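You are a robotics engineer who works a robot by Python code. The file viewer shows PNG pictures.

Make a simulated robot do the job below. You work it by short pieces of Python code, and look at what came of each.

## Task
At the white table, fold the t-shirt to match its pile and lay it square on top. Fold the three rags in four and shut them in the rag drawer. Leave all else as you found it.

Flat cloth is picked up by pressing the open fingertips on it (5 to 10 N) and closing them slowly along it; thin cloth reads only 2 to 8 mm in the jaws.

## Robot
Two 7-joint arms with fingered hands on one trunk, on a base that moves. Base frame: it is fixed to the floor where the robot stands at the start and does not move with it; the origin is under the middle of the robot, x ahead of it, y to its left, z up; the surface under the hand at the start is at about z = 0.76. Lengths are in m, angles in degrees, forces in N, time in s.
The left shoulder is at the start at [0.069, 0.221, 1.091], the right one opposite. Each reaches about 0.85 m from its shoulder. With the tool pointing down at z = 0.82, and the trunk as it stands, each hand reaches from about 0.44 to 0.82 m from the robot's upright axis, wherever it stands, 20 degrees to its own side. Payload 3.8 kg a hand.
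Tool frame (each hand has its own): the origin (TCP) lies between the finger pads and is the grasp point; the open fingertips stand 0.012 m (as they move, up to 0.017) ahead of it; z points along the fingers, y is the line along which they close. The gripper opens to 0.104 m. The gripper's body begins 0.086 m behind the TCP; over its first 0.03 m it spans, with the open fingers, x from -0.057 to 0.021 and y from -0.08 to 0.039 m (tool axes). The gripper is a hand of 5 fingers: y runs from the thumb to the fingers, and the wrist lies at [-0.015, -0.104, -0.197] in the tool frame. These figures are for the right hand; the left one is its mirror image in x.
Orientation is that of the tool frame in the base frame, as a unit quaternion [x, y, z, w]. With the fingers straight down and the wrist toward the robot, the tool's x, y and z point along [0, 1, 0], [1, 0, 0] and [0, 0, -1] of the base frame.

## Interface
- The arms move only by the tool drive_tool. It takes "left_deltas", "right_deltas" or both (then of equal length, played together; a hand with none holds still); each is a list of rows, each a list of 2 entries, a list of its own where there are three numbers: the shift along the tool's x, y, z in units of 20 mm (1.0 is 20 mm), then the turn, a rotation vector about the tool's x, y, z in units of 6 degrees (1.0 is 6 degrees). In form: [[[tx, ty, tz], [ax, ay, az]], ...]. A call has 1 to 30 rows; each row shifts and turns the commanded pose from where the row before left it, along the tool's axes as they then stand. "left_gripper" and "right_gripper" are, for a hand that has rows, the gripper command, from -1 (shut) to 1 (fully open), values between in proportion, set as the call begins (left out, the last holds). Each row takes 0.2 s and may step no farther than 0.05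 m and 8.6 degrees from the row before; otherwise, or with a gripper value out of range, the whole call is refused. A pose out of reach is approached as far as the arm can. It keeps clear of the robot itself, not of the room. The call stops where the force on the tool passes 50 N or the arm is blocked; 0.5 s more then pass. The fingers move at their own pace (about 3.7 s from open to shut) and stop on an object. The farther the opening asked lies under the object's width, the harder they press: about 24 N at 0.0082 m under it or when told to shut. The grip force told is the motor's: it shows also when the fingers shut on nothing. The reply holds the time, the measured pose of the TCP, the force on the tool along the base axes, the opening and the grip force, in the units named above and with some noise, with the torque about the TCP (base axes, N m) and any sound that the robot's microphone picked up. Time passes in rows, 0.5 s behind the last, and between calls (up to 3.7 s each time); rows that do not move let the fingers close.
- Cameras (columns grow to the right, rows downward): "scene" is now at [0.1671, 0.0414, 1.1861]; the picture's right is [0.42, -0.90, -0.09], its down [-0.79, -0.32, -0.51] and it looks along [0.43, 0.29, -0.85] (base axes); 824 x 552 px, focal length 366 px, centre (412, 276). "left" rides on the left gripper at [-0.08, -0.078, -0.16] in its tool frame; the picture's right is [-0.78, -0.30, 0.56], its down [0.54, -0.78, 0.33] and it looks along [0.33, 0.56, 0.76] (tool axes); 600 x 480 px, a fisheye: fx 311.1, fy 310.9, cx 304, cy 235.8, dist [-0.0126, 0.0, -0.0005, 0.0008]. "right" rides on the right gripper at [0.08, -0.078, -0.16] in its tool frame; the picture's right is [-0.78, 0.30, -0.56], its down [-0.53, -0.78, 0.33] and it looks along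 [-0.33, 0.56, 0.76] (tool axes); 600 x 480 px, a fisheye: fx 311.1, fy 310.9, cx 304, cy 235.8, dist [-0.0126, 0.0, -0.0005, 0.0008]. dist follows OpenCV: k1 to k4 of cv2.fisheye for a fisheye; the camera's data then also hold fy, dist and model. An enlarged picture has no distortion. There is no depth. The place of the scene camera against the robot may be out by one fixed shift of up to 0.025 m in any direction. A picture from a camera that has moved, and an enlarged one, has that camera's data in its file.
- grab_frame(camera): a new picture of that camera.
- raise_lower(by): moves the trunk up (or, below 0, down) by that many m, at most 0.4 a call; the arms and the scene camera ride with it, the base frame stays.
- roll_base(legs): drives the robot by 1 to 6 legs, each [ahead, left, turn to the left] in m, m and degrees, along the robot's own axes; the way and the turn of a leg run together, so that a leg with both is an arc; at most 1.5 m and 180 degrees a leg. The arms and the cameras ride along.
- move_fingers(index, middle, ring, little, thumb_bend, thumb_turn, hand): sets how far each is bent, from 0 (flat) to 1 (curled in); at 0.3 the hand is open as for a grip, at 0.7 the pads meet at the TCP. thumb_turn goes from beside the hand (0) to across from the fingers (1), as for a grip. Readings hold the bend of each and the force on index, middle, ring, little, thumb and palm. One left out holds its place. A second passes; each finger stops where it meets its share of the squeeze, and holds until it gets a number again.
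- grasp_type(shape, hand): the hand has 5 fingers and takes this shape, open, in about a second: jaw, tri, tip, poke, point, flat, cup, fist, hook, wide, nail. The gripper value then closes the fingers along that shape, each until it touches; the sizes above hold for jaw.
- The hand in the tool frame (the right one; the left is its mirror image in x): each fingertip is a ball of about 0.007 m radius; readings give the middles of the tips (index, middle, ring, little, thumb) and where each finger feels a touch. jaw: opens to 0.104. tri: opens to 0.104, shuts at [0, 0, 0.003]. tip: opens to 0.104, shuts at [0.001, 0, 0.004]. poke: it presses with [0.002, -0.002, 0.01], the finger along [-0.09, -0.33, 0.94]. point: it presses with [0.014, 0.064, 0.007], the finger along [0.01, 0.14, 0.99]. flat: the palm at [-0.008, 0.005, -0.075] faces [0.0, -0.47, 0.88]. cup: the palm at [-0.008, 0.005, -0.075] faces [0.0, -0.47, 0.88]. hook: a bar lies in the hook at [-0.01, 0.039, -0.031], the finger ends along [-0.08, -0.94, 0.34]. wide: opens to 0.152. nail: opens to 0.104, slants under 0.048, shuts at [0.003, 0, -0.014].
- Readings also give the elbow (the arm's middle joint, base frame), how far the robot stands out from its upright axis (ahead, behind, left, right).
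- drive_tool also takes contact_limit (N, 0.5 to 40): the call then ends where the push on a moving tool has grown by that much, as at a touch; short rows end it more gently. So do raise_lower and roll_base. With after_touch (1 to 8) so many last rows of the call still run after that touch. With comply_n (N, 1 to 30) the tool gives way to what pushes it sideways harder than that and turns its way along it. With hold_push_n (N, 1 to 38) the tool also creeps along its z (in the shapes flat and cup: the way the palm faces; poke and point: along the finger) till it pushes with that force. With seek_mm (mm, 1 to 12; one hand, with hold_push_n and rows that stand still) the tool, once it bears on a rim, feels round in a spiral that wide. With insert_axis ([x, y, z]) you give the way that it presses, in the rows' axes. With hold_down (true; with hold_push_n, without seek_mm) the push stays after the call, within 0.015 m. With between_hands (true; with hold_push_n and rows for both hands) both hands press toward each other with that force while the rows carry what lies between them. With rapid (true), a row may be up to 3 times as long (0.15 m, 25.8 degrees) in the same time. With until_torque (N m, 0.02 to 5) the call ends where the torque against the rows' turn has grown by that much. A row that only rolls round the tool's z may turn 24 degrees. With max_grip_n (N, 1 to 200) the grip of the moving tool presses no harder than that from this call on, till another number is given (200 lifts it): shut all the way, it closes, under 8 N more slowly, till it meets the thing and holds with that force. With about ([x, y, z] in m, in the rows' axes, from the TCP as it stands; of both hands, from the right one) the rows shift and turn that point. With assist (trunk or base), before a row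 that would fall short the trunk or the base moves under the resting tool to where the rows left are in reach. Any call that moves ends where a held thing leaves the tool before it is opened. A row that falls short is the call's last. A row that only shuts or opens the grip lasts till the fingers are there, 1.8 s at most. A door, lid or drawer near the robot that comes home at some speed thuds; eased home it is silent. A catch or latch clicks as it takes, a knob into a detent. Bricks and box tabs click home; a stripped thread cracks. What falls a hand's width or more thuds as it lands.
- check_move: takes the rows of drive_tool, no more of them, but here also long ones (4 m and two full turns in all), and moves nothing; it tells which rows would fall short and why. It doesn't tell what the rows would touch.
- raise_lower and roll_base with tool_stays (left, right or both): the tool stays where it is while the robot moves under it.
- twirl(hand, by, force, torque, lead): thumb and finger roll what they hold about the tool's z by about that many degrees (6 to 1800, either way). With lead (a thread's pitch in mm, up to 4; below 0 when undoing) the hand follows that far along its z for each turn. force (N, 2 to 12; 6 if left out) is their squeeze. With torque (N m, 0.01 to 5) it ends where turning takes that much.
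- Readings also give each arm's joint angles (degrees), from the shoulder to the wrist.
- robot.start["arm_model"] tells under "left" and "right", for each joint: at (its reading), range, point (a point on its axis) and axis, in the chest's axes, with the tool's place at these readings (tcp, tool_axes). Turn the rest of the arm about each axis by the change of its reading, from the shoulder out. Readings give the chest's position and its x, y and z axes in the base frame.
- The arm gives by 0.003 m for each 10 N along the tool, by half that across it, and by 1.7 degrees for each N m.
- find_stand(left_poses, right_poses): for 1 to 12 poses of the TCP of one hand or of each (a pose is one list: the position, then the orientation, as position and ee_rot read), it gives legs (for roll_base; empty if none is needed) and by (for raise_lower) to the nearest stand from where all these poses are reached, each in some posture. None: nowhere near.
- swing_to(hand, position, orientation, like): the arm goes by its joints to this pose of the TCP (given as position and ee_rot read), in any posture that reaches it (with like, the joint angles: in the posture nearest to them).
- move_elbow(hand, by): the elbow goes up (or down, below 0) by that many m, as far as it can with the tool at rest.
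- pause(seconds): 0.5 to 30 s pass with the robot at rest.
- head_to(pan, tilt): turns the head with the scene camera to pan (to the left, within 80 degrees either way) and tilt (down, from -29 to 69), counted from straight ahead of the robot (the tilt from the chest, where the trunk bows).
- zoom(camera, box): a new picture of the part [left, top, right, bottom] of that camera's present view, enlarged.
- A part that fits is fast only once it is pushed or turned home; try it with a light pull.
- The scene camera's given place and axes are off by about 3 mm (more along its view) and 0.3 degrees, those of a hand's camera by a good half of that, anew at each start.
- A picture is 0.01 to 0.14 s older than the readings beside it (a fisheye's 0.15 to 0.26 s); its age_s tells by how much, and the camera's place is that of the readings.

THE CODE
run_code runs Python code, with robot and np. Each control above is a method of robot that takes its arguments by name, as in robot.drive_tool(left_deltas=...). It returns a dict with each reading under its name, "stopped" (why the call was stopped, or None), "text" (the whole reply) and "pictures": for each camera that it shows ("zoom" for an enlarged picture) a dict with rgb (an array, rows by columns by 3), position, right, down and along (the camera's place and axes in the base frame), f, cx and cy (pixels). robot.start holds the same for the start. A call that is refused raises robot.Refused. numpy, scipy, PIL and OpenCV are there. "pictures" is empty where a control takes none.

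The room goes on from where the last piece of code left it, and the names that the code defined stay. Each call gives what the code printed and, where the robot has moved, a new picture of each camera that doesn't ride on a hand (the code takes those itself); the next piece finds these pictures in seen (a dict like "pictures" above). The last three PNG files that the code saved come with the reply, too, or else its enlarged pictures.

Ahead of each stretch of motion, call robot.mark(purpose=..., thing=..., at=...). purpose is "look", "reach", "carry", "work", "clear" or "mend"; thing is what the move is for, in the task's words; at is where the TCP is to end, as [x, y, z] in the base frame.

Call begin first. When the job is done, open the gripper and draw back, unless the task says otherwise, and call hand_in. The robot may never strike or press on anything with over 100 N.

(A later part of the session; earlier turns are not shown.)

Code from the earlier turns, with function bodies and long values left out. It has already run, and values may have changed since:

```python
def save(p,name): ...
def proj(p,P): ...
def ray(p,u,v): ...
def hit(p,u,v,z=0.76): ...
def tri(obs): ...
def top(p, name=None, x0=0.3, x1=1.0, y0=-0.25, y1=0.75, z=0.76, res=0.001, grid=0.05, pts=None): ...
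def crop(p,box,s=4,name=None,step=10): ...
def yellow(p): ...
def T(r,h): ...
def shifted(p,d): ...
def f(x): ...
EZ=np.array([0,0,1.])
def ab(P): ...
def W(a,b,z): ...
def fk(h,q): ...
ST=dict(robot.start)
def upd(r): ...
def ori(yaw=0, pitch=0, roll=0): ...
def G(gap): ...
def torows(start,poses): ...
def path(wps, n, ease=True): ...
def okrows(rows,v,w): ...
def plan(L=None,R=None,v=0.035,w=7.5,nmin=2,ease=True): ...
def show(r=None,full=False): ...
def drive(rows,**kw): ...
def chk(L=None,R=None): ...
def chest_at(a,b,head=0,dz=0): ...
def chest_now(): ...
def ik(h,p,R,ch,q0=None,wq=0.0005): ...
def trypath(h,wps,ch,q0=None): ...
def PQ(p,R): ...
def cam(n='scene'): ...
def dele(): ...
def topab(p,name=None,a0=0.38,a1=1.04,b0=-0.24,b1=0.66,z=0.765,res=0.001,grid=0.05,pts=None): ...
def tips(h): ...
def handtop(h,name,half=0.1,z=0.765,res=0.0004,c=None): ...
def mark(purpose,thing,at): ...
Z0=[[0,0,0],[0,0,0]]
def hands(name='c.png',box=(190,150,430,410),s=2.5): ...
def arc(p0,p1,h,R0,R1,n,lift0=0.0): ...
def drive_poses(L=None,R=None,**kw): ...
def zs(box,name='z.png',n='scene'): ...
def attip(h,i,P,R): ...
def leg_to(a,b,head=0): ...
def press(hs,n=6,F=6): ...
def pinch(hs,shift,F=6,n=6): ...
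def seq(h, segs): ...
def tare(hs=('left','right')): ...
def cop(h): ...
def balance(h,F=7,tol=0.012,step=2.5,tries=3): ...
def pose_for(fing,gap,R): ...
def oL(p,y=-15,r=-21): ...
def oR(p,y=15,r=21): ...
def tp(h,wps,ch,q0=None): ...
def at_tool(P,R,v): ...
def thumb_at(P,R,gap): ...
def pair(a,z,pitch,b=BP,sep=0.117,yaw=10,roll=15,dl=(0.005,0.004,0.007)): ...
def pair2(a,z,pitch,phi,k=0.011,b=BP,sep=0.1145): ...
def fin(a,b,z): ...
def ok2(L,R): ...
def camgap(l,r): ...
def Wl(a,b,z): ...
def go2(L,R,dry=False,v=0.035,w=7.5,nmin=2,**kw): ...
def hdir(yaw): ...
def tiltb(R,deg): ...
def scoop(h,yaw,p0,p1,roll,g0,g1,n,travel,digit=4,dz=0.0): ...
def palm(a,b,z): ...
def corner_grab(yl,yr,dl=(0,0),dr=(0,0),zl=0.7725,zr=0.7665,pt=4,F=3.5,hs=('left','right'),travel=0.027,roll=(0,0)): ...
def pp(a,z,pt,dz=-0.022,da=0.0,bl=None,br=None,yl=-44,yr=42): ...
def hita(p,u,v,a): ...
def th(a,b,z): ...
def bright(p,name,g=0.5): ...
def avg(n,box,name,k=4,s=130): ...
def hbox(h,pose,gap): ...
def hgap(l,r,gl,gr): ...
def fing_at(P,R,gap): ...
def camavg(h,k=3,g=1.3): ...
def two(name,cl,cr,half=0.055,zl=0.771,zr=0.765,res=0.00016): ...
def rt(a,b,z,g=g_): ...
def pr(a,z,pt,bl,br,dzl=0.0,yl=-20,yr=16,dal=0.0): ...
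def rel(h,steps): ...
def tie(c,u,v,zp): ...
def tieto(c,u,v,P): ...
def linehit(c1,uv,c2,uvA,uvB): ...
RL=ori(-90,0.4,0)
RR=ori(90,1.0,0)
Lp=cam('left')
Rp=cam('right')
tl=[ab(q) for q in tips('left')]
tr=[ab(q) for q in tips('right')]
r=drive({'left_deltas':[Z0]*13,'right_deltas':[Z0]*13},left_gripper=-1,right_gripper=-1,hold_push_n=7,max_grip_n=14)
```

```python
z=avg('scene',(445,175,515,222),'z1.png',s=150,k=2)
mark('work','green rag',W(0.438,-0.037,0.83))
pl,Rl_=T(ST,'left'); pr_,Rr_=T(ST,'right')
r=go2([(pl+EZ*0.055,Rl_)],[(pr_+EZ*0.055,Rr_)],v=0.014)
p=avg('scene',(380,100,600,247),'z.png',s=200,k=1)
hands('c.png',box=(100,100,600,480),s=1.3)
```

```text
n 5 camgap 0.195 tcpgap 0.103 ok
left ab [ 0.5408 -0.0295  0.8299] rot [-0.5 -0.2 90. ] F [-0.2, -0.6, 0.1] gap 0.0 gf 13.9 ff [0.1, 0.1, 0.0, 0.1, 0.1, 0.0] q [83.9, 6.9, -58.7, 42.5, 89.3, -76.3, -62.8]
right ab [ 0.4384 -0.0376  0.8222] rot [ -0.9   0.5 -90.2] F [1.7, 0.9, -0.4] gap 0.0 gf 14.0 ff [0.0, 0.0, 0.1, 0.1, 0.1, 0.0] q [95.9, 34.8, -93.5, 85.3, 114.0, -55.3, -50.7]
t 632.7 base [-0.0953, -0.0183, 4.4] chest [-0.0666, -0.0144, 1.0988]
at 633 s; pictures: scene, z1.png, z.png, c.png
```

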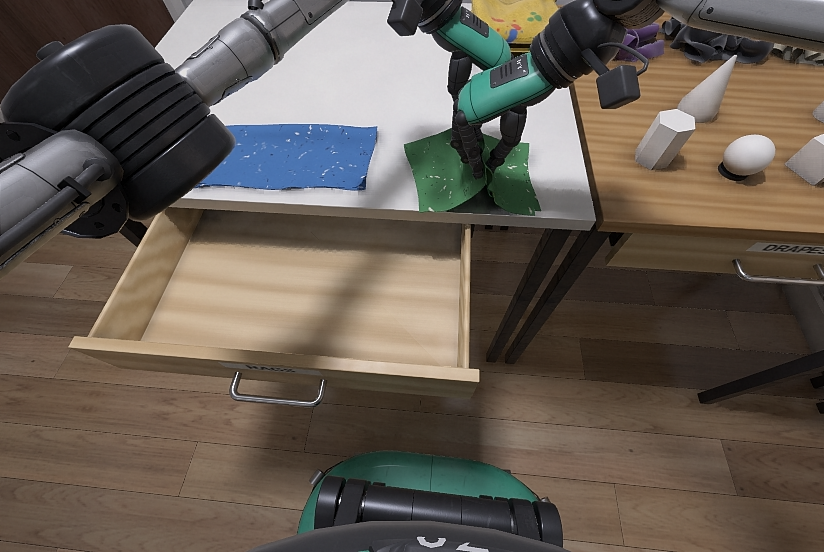

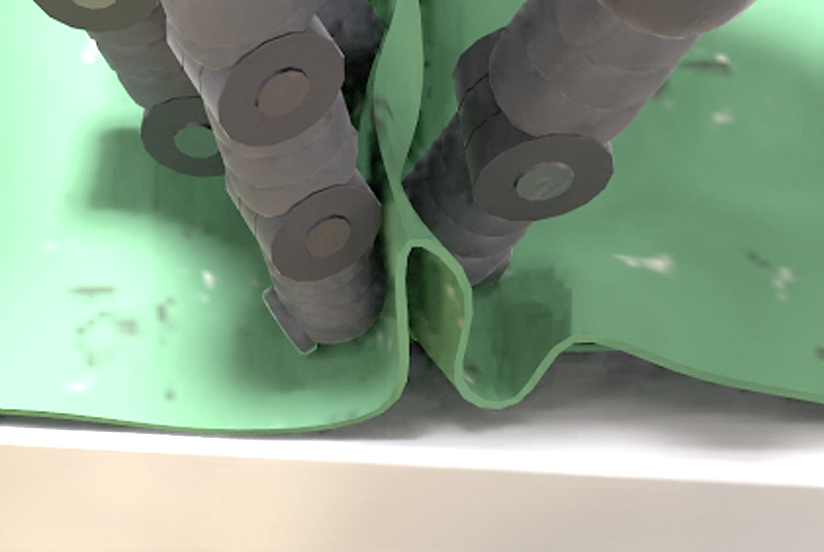

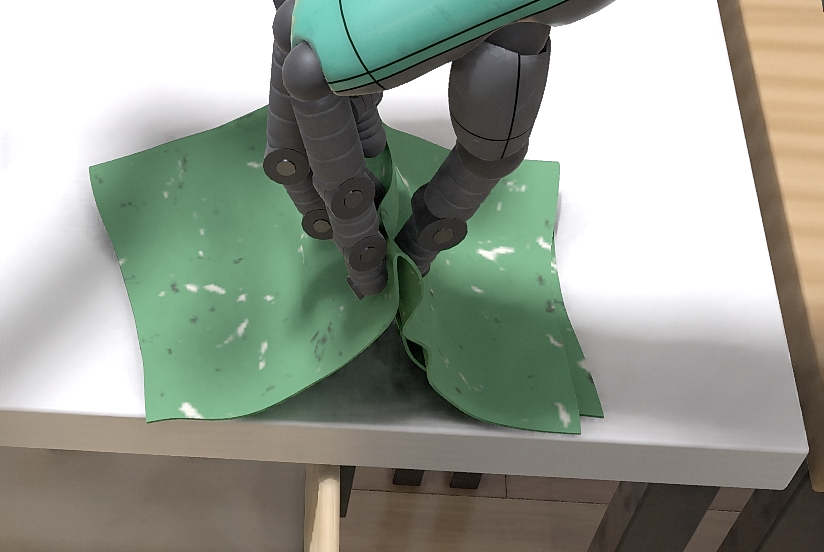

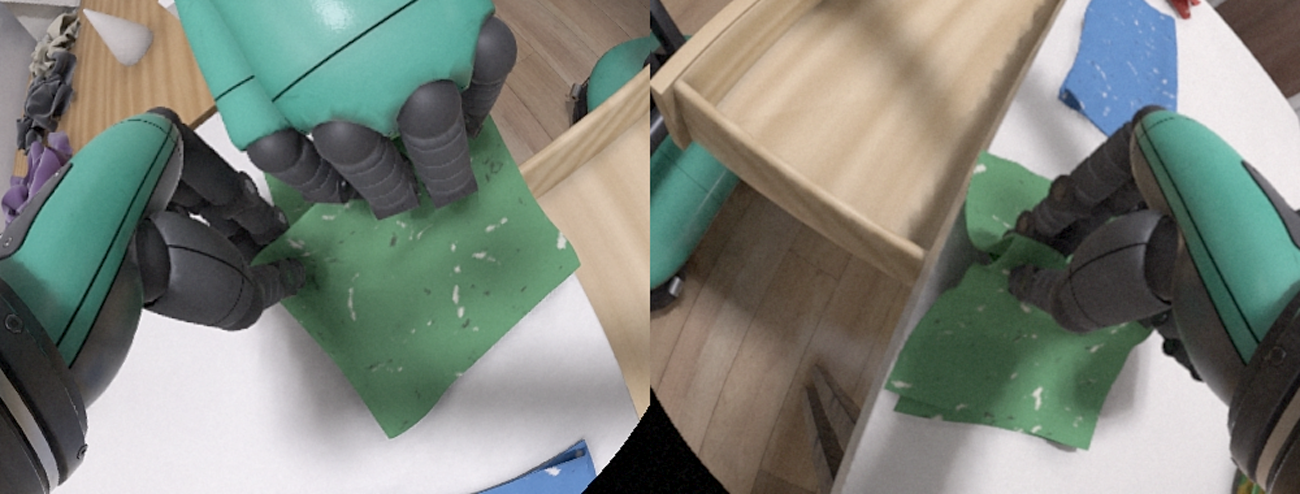

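```python
def pq(a,b,z,tilt=0.0,sp=0.102,db=0.006,dz=0.007):
    # a: near (right) hand; tilt + : fingertips point to the right (-b), - : to the left
    return (W(a+sp,b+db,z+dz),ori(-90,tilt,0)),(W(a,b,z),ori(90,-tilt,0))
mark('carry','green rag',W(0.243,0.0,0.80))
wp=[pq(0.432,-0.036,0.895),pq(0.38,-0.025,0.905),pq(0.29,-0.005,0.885),pq(0.246,0.002,0.84),pq(0.243,0.004,0.80)]
r=go2([w[0] for w in wp],[w[1] for w in wp],v=0.022)
p=avg('scene',(330,170,600,351),'z.png',s=200,k=1)
hands('c.png',box=(100,100,600,480),s=1.3)
```

```text
n 22 camgap 0.191 tcpgap 0.102 ok
left ab [0.3454 0.0103 0.8065] rot [-0.2 -0.2 89.8] F [0.1, -0.2, 0.0] gap 0.0 gf 14.0 ff [0.1, 0.1, 0.0, 0.0, 0.0, 0.0] q [63.6, 40.9, -60.6, 109.5, 83.1, -68.7, -32.2]
right ab [0.243  0.0046 0.8005] rot [ -0.1   0.3 -90. ] F [0.6, 0.8, 0.1] gap 0.0 gf 14.5 ff [0.0, 0.0, 0.0, 0.0, 0.1, 0.0] q [101.2, 43.5, -106.9, 127.1, 84.4, -39.6, -8.8]
t 637.7 base [-0.0953, -0.0183, 4.4] chest [-0.0667, -0.0142, 1.099]
at 638 s; pictures: scene, z.png, c.png
```

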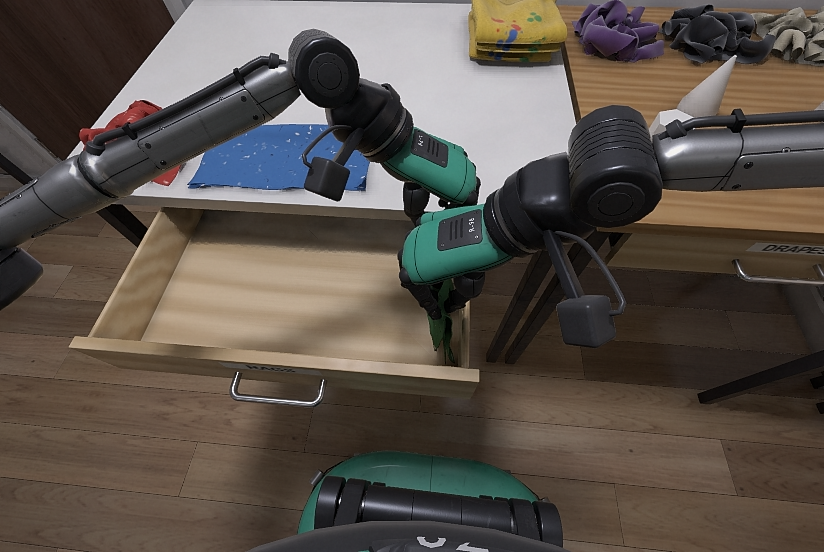

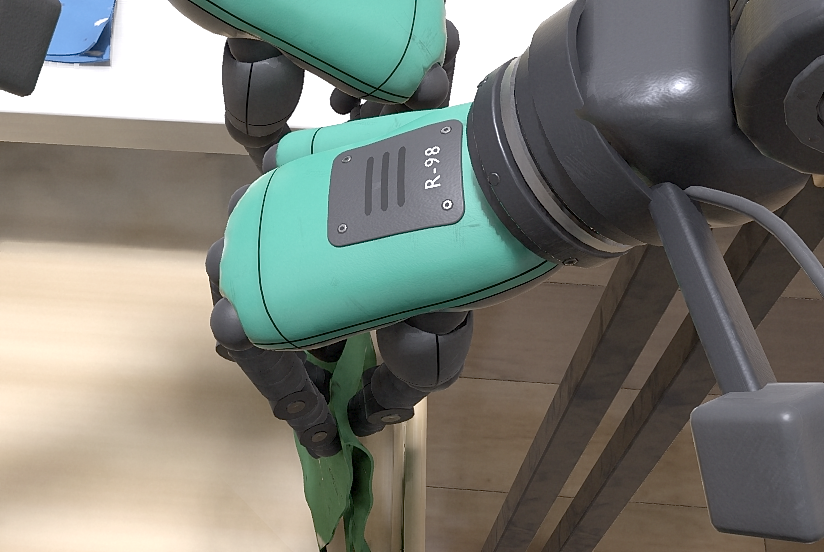

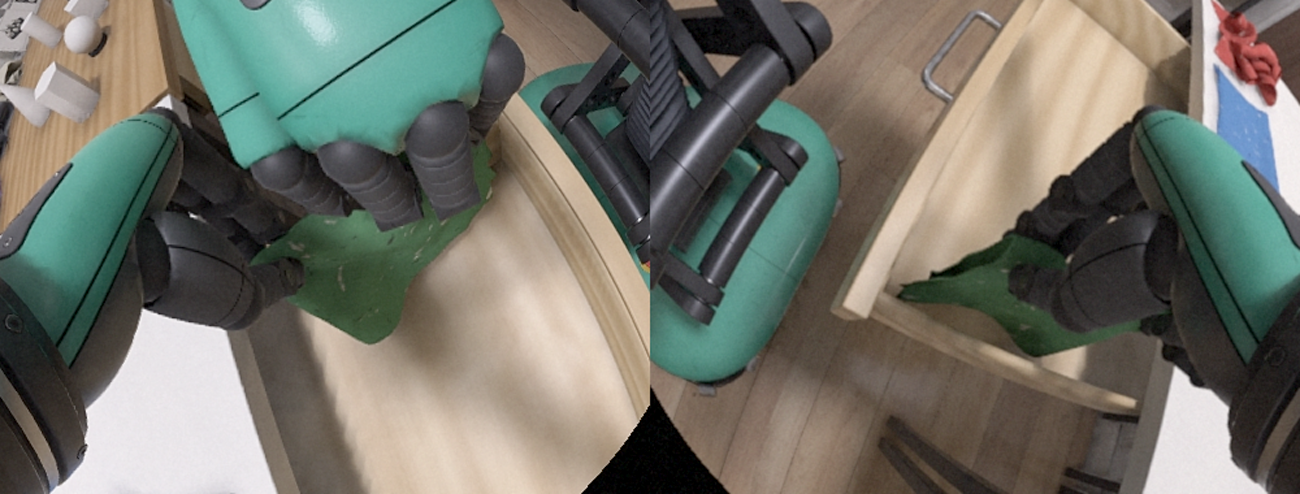

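```python
ps=avg('scene',(390,290,510,380),'z.png',s=170,k=2)
zr=avg('right',(170,270,370,420),'z2.png',s=140,k=2)
zl=avg('left',(280,190,500,390),'z1.png',s=140,k=2)
```

```text
at 638 s; pictures: z.png, z2.png, z1.png
```

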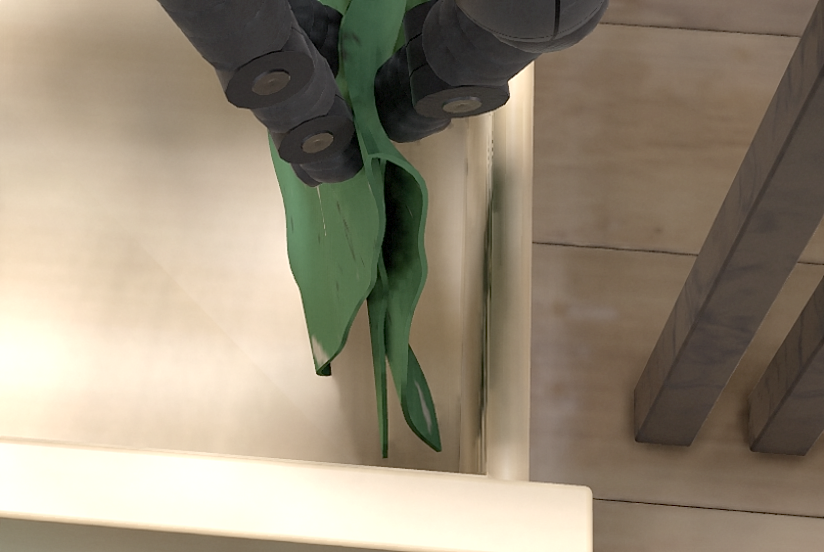

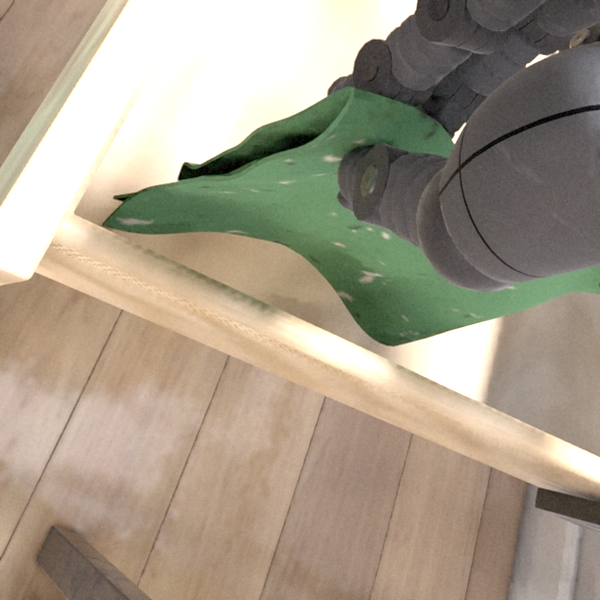

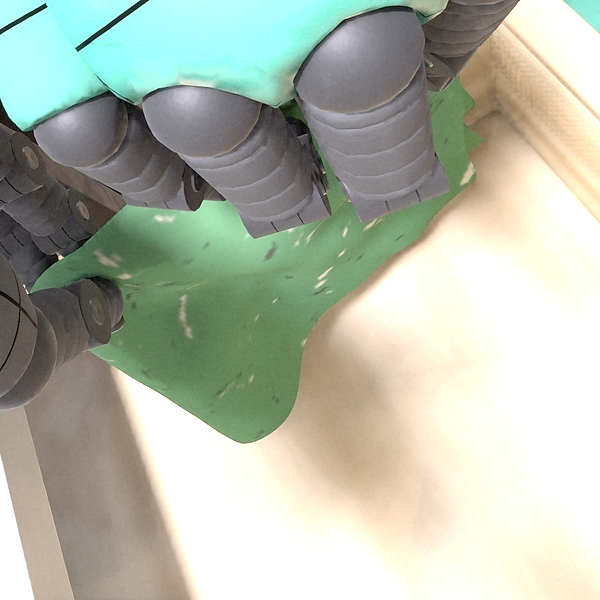

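```python
def sph(c,u,v,C,r):
    o=np.asarray(c['position']); w=ray(c,u,v); w=w/np.linalg.norm(w); t=np.dot(C-o,w); d2=np.sum((C-o)**2)-t*t
    return o+w*(t+np.sqrt(max(r*r-d2,0)))
C=T(ST,'left')[0]-EZ*0.004
print('far left',np.round(ab(sph(zl,243,443,C,0.110)),3),'far right',np.round(ab(sph(zr,393,346,C-W(0.003,0.004,0.007),0.110)),3))
for k,o in {'nearL':[(ps,323,376),(zr,180,180)],'nearR top':[(ps,440,451),(zr,103,224)],'nearR bot':[(ps,386,458),(zr,114,198)]}.items():
    X,res=tri(o); print(k,np.round(ab(X),3),res)
C=T(ST,'right')[0]-EZ*0.004
print([np.round(ab(sph(ps,u,v,C,0.115)),3) for u,v in ((323,376),(440,451),(386,458))])
```

```text
far left [0.355 0.058 0.704] far right [ 0.33  -0.022  0.69 ]
nearL [0.234 0.003 0.671] [0.0012 0.0012]
nearR top [ 0.215 -0.024  0.684] [0.0015 0.0015]
nearR bot [ 0.216 -0.013  0.671] [0.0014 0.0014]
[array([0.232, 0.003, 0.682]), array([ 0.215, -0.023,  0.689]), array([ 0.213, -0.012,  0.687])]
at 638 s; pictures: none, as the robot has not moved
```

```python
mark('carry','green rag',W(0.248,0.155,0.662))
wp=[pq(0.246,0.014,0.780,14),pq(0.248,0.036,0.755,24),pq(0.248,0.072,0.738,28)]
r=go2([w[0] for w in wp],[w[1] for w in wp],v=0.016)
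print(ST['left_elbow'],ST['right_elbow'])
ps=avg('scene',(320,230,520,380),'z.png',s=170,k=1)
hands('c.png',box=(100,100,600,480),s=1.3)
```

```text
n 10 camgap 0.188 tcpgap 0.102 ok
left ab [0.3497 0.0779 0.7457] rot [-22.1 -21.7  88.3] F [-0.3, -0.2, 0.1] gap 0.0 gf 14.2 ff [0.0, 0.0, 0.0, 0.0, 0.1, 0.0] q [38.0, 51.4, -45.0, 98.4, 118.0, -56.6, -80.3]
right ab [0.2486 0.0727 0.7377] rot [ 22.1 -22.  -87.9] F [1.0, 0.3, -0.4] gap 0.0 gf 13.9 ff [0.0, 0.0, 0.1, 0.0, 0.0, 0.1] q [101.5, 5.5, -110.9, 100.5, 84.7, -60.6, 5.6]
t 640.7 base [-0.0953, -0.0183, 4.4] chest [-0.067, -0.0143, 1.099]
[0.046, 0.4309, 0.922] [0.2808, -0.2111, 1.0781]
at 641 s; pictures: scene, z.png, c.png
```

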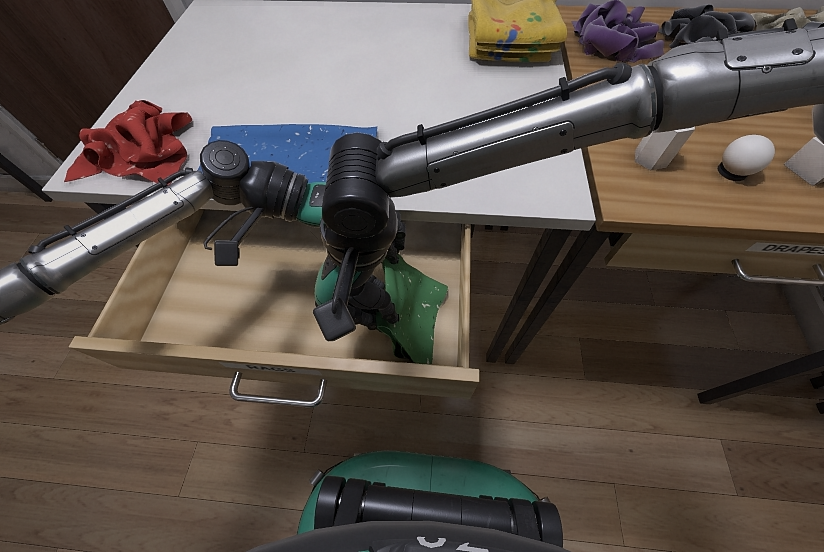

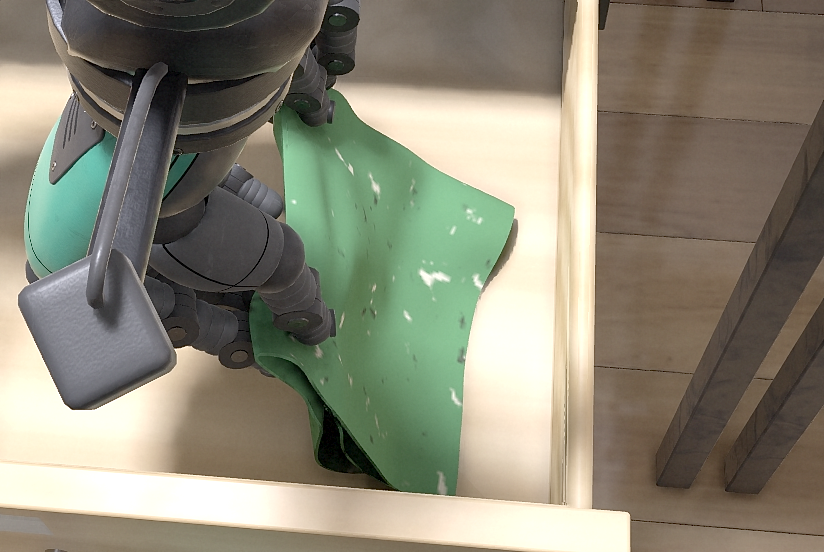

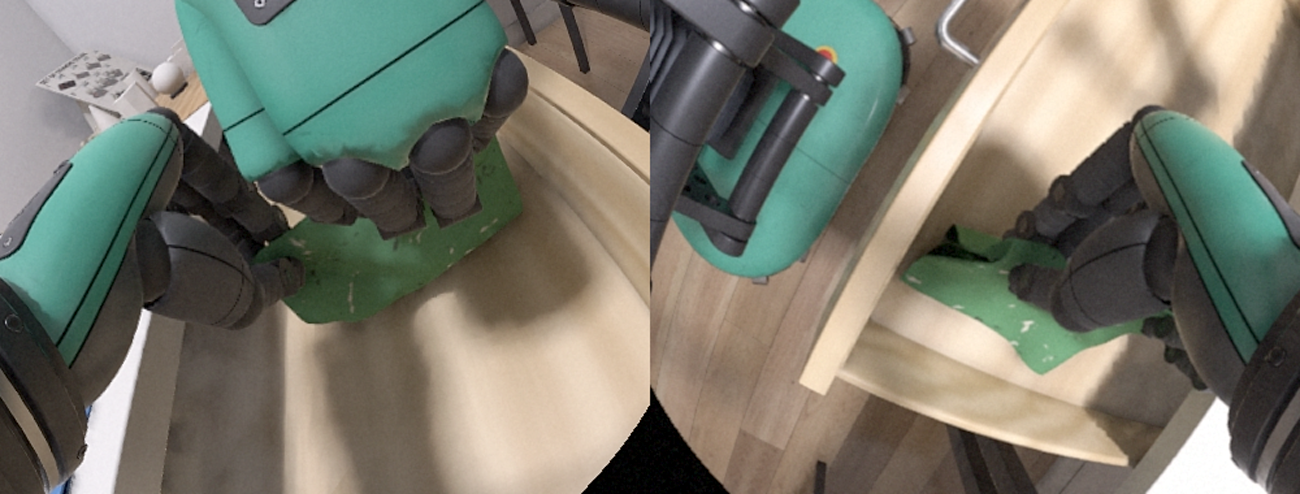

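```python
zl=avg('left',(290,190,520,400),'z1.png',s=110,k=3)
zr=avg('right',(180,240,340,400),'z2.png',s=120,k=3)
```

```text
at 641 s; pictures: z1.png, z2.png
```

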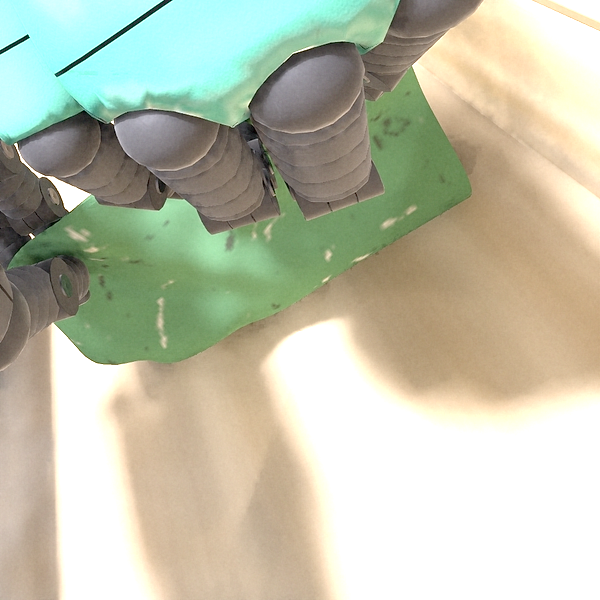

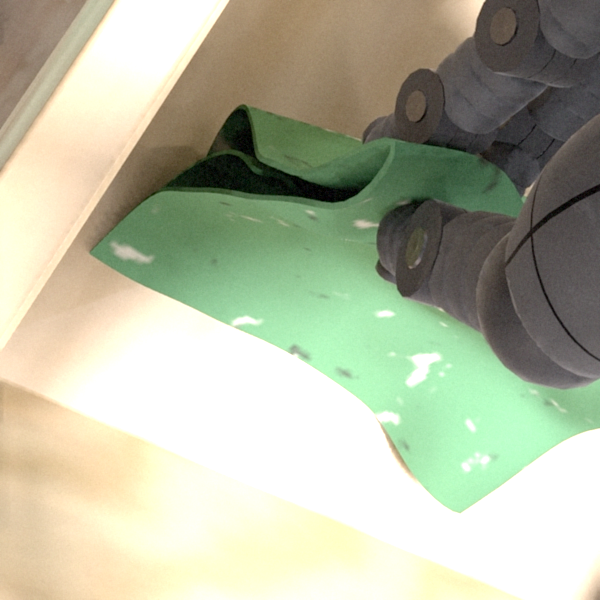

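```python
wp=[pq(0.245,0.108,0.708,28),pq(0.243,0.138,0.682,28),pq(0.243,0.152,0.668,28)]
r=go2([w[0] for w in wp],[w[1] for w in wp],v=0.014,contact_limit=6)
ps=avg('scene',(270,230,490,380),'z.png',s=170,k=1)
hands('c.png',box=(100,100,600,480),s=1.3)
```

```text
n 10 camgap 0.187 tcpgap 0.102 ok
left ab [0.3439 0.1587 0.6754] rot [-21.8 -22.2  88.2] F [0.2, -0.5, 0.4] gap 0.0 gf 14.2 ff [0.1, 0.1, 0.0, 0.1, 0.0, 0.1] q [31.4, 52.0, -41.2, 84.2, 124.5, -64.9, -97.9]
right ab [0.243  0.1509 0.6683] rot [ 22.  -21.9 -88. ] F [0.7, 0.0, 0.1] gap 0.0 gf 14.3 ff [0.0, 0.0, 0.1, 0.0, 0.0, 0.1] q [79.2, -7.6, -102.3, 78.2, 69.4, -68.2, -0.1]
t 645.5 base [-0.0953, -0.0183, 4.4] chest [-0.067, -0.0142, 1.0989]
at 646 s; pictures: scene, z.png, c.png
```

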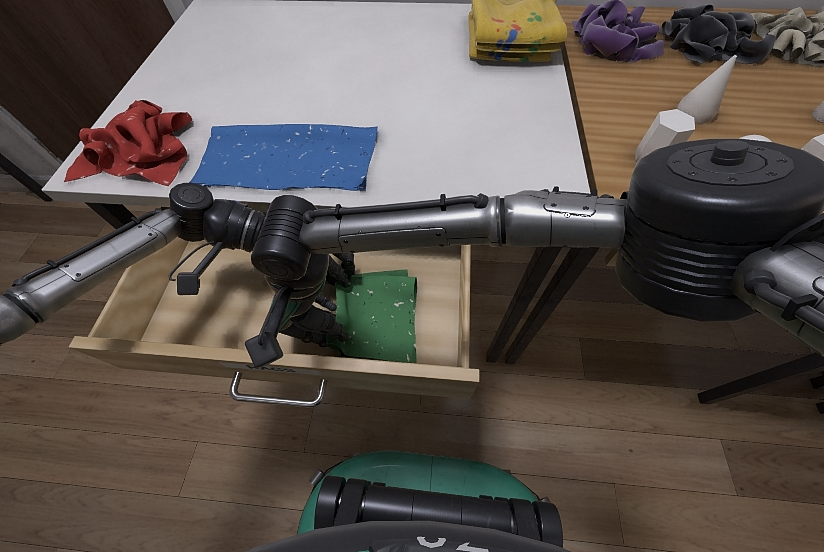

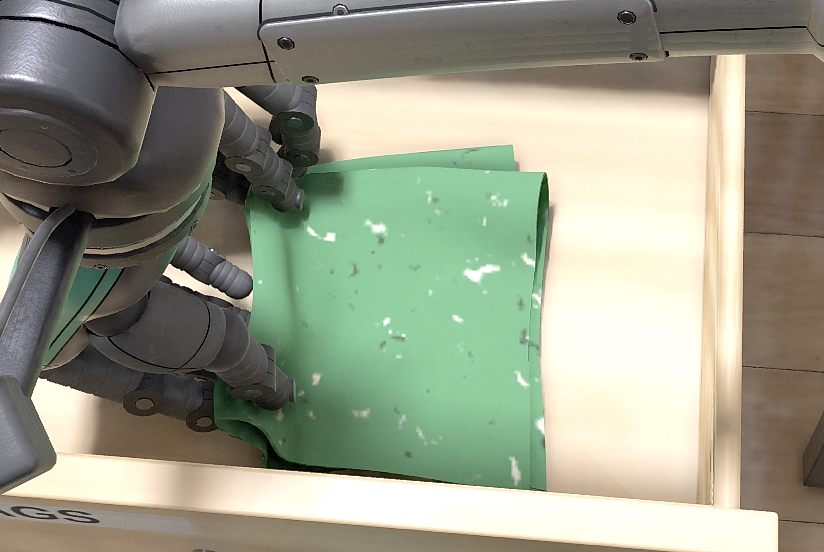

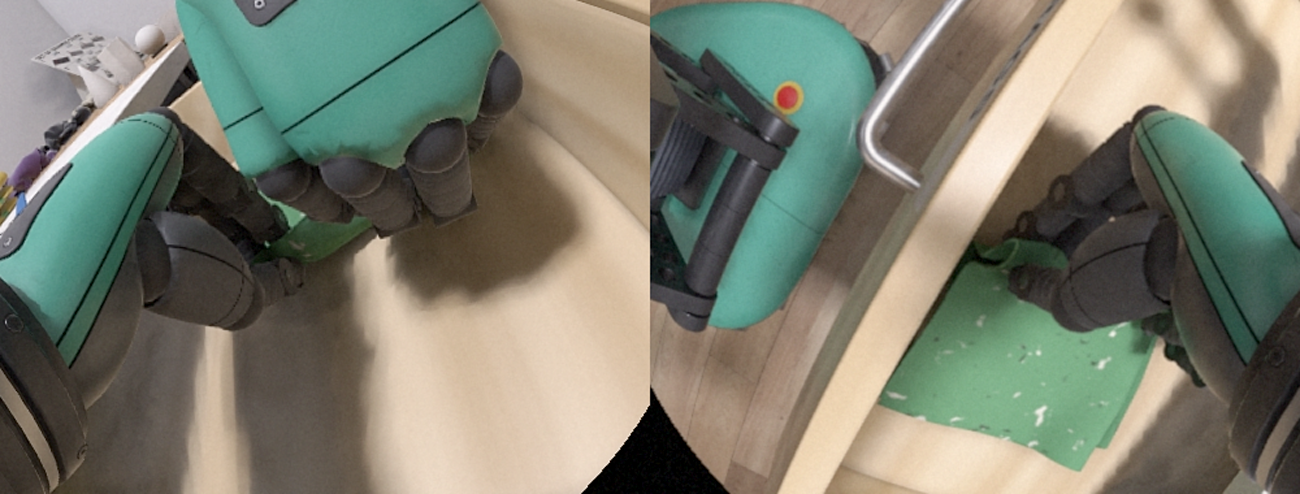

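```python
mark('clear','green rag',W(0.243,0.20,0.72))
st=[(0,0,-0.002),(0,0.001,-0.003),(0,0.003,-0.002),(0,0.005,-0.001),(0,0.008,0.0),(0,0.012,0.001),(0,0.018,0.002),(0,0.026,0.004),(0,0.035,0.010),(0,0.043,0.022),(0,0.048,0.040),(0,0.050,0.058)]
r=drive_poses(rel('left',st),rel('right',st),left_gripper=G(0.036),right_gripper=G(0.036)); show(r)
ps=avg('scene',(270,230,490,380),'z.png',s=190,k=1)
hands('c.png',box=(100,100,600,480),s=1.3)
```

```text
left ab [0.3439 0.2079 0.733 ] rot [-21.6 -22.1  88.2] F [0.6, 0.6, 0.2] gap 0.0355 gf 0.1 ff [0.0, 0.1, 0.0, 0.0, 0.0, 0.1] q [31.2, 61.4, -36.9, 88.9, 130.7, -69.3, -96.1]
right ab [0.2429 0.2015 0.7263] rot [ 22.  -21.9 -88. ] F [-0.1, -0.4, -0.8] gap 0.037 gf 0.1 ff [0.0, 0.0, 0.1, 0.0, 0.0, 0.0] q [74.4, -16.1, -88.9, 71.4, 62.8, -80.8, -3.5]
t 648.4 base [-0.0953, -0.0184, 4.4] chest [-0.0667, -0.0142, 1.0985]
at 648 s; pictures: scene, z.png, c.png
```

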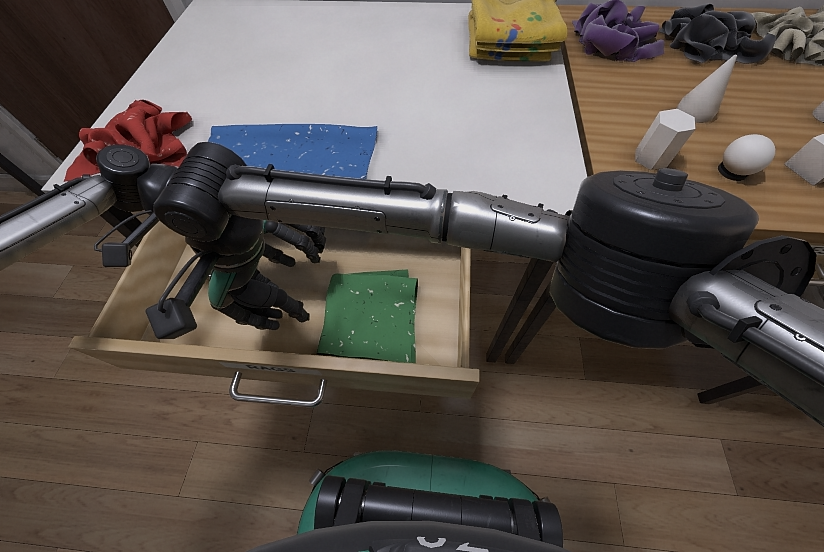

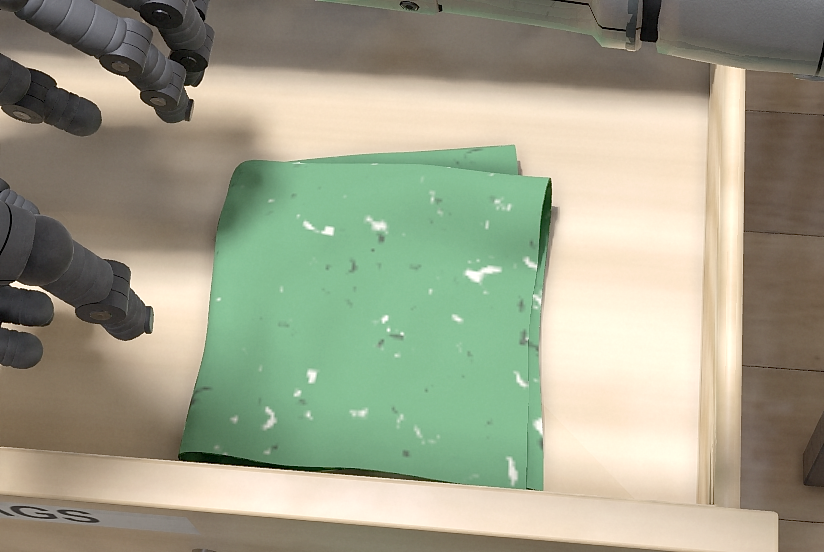

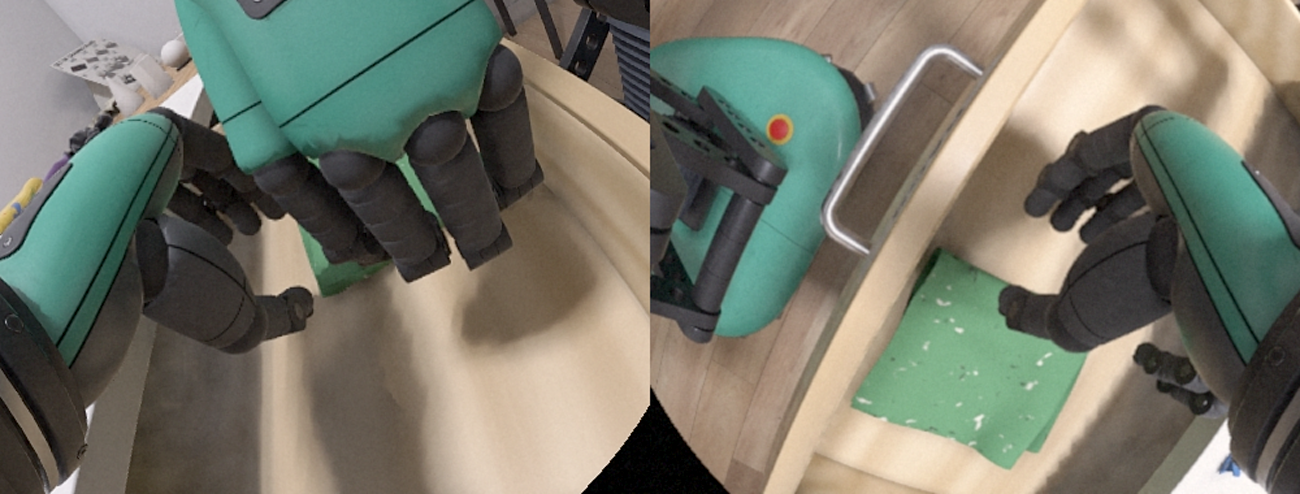

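```python
mark('reach','blue rag',W(0.462,0.263,0.805))
wp=[pq(0.243,0.205,0.775,16),pq(0.275,0.215,0.815,4)]
r=go2([w[0] for w in wp],[w[1] for w in wp],left_gripper=G(0.06),right_gripper=G(0.06))
leg=leg_to(-0.07,0.31,0); print(leg)
r=robot.roll_base(legs=[leg],tool_stays='both'); upd(r); show(r)
p=avg('scene',(300,100,660,260),'z.png',s=220,k=2)
topab(p,'t.png',0.38,0.64,0.08,0.46,z=0.768,res=0.0005,grid=0.02)
```

```text
n 4 camgap 0.189 tcpgap 0.102 ok
left ab [0.3772 0.2213 0.8214] rot [-2.9 -2.8 89.3] F [0.7, -0.2, 0.1] gap 0.0595 gf 0.0 ff [0.1, 0.0, 0.1, 0.0, 0.0, 0.0] q [51.7, 64.2, -41.3, 100.6, 107.3, -75.9, -65.0]
right ab [0.2751 0.2144 0.8149] rot [  3.3  -3.4 -89.9] F [-0.2, 0.5, -0.3] gap 0.0591 gf 0.1 ff [0.1, 0.0, 0.1, 0.0, 0.0, 0.0] q [84.2, -0.5, -85.4, 89.1, 73.7, -61.5, -2.8]
t 650.4 base [-0.0953, -0.0183, 4.4] chest [-0.0668, -0.0141, 1.0988]
[0.024856942004336045, 0.32006041987251455, 0.5999999999999996]
left ab [0.3766 0.2201 0.8217] rot [-3.  -3.3 89.2] F [0.9, -0.1, 0.2] gap 0.0595 gf 0.0 ff [0.0, 0.0, 0.0, 0.0, 0.1, 0.0] q [65.1, 21.8, -61.1, 100.0, 74.9, -69.4, -25.6]
right ab [0.2744 0.2132 0.815 ] rot [  3.   -2.9 -90.4] F [-0.1, 0.2, -0.3] gap 0.0591 gf 0.1 ff [0.0, 0.1, 0.0, 0.0, 0.1, 0.0] q [77.6, 66.1, -78.9, 133.3, 90.2, -58.4, -28.2]
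t 657.4 base [-0.1019, 0.3007, 5.1] chest [-0.0678, 0.3034, 1.0979]
at 657 s; pictures: scene, z.png, t.png
```

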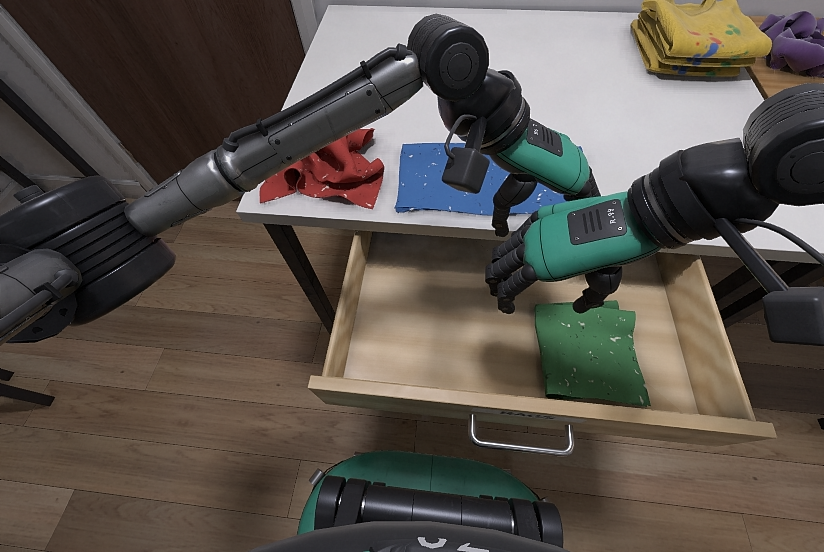

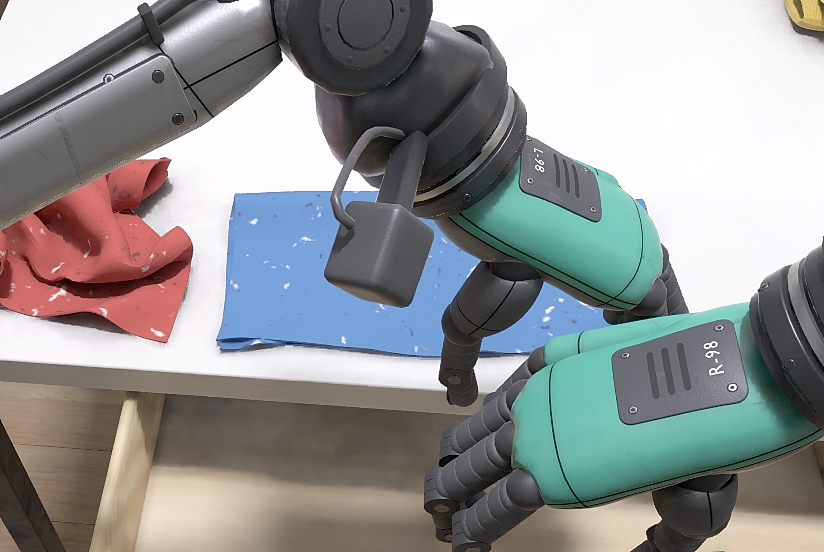

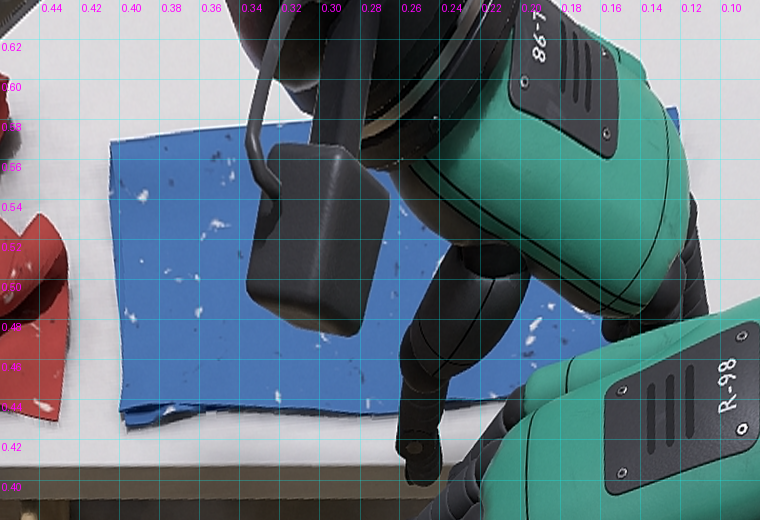

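```python
mark('reach','blue rag',W(0.463,0.2605,0.774))
r=go2([(W(0.50,0.255,0.824),RL),(W(0.556,0.266,0.812),RL),(W(0.564,0.267,0.788),RL)],[(W(0.398,0.248,0.817),RR),(W(0.455,0.2595,0.805),RR),(W(0.463,0.2605,0.781),RR)],v=0.028)
Lp=cam('left');Rp=cam('right')
tl=[ab(q) for q in tips('left')]; tr=[ab(q) for q in tips('right')]
topab(Lp,'t1.png',0.40,0.62,0.08,0.45,z=0.775,res=0.0005,grid=0.02,pts=tl)
topab(Rp,'t2.png',0.40,0.62,0.08,0.45,z=0.767,res=0.0005,grid=0.02,pts=tr)
```

```text
n 11 camgap 0.192 tcpgap 0.101 ok
left ab [0.5639 0.2671 0.7887] rot [-0.4 -0.3 90. ] F [1.0, 0.0, 0.5] gap 0.0595 gf 0.1 ff [0.0, 0.0, 0.0, 0.0, 0.1, 0.0] q [81.5, -0.8, -55.1, 32.9, 84.2, -73.9, -68.0]
right ab [0.4629 0.2605 0.7813] rot [ -0.8   0.9 -90.3] F [-0.4, 0.4, -0.3] gap 0.0591 gf 0.0 ff [0.0, 0.0, 0.1, 0.0, 0.0, 0.0] q [78.4, 36.9, -75.6, 84.9, 100.5, -62.2, -51.8]
t 660.1 base [-0.1019, 0.3007, 5.1] chest [-0.0682, 0.3033, 1.0982]
at 660 s; pictures: scene, t1.png, t2.png
```

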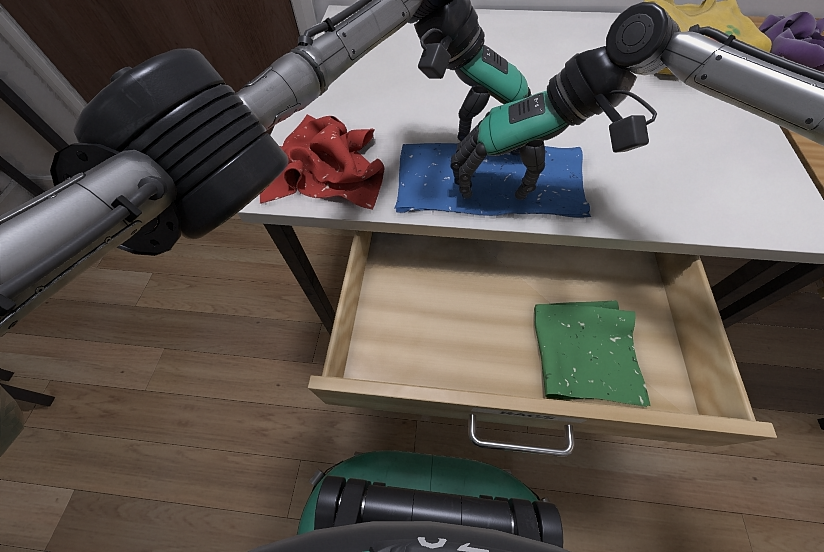

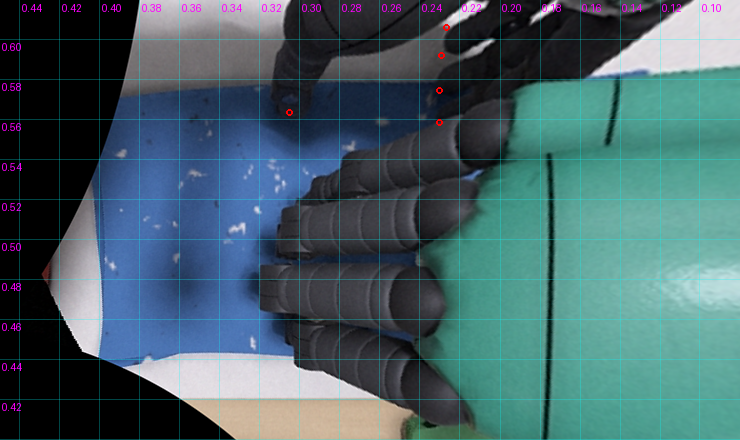

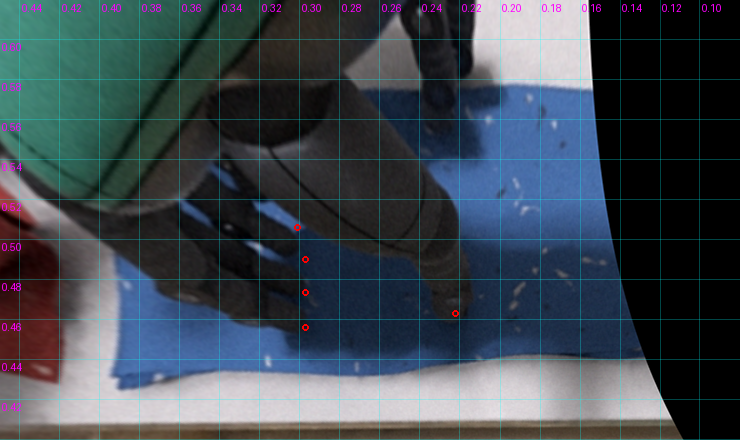

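```python
r=drive_poses([(W(0.5635,0.266,0.7845),RL)],[(W(0.4625,0.259,0.7775),RR)])
r=press(['left','right'],n=6,F=7); show(r)
mark('work','blue rag',W(0.463,0.259,0.825))
r=drive({'left_deltas':[Z0]*13,'right_deltas':[Z0]*13},left_gripper=-1,right_gripper=-1,hold_push_n=7,max_grip_n=14); show(r)
z=avg('scene',(440,160,550,234),'z1.png',s=150,k=1)
pl,Rl_=T(ST,'left'); pr_,Rr_=T(ST,'right')
r=go2([(pl+EZ*0.055,Rl_)],[(pr_+EZ*0.055,Rr_)],v=0.014)
p=avg('scene',(390,100,610,247),'z.png',s=200,k=1)
hands('c.png',box=(100,100,600,480),s=1.3)
```

```text
left ab [0.5632 0.2654 0.7781] rot [-0.6 -0.1 90. ] F [1.4, 0.4, 7.4] gap 0.0604 gf 0.1 ff [0.1, 0.0, 0.0, 0.0, 0.0, 0.0] q [81.1, -2.0, -54.9, 30.5, 84.0, -72.9, -69.7]
right ab [0.4622 0.2595 0.7716] rot [ -1.    0.  -89.7] F [0.3, 0.3, 6.7] gap 0.0597 gf 0.1 ff [0.1, 0.1, 0.0, 0.0, 0.1, 0.0] q [77.4, 37.0, -75.9, 85.1, 99.1, -60.8, -51.7]
t 662.3 base [-0.1019, 0.3007, 5.1] chest [-0.0697, 0.3032, 1.0984]
left ab [0.5629 0.2645 0.7789] rot [-0.6 -0.1 90. ] F [0.2, -0.2, 6.8] gap 0.0 gf 13.2 ff [0.0, 0.0, 0.0, 0.0, 0.0, 0.0] q [81.1, -2.0, -54.9, 30.8, 83.9, -72.9, -69.4]
right ab [0.4631 0.2596 0.7723] rot [ -1.1   0.3 -89.8] F [0.8, 0.5, 6.7] gap 0.0 gf 13.7 ff [0.0, 0.0, 0.0, 0.0, 0.0, 0.0] q [77.4, 36.9, -75.6, 84.8, 99.3, -61.0, -51.9]
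t 667.9 base [-0.1019, 0.3007, 5.1] chest [-0.0696, 0.3031, 1.0983]
n 5 camgap 0.193 tcpgap 0.100 ok
left ab [0.564  0.2654 0.8299] rot [-0.4 -0.3 89.8] F [-0.8, -0.9, -0.6] gap 0.0 gf 13.9 ff [0.1, 0.1, 0.1, 0.1, 0.1, 0.1] q [83.6, 0.7, -53.6, 37.7, 83.3, -77.3, -63.4]
right ab [0.4635 0.2587 0.8229] rot [ -0.9   0.5 -89.8] F [1.6, 1.4, -0.1] gap 0.0 gf 13.6 ff [0.0, 0.1, 0.1, 0.0, 0.0, 0.1] q [81.0, 38.0, -72.9, 87.9, 100.4, -65.7, -47.9]
t 669.3 base [-0.1019, 0.3007, 5.1] chest [-0.0682, 0.3032, 1.0981]
at 669 s; pictures: scene, z1.png, z.png, c.png
```

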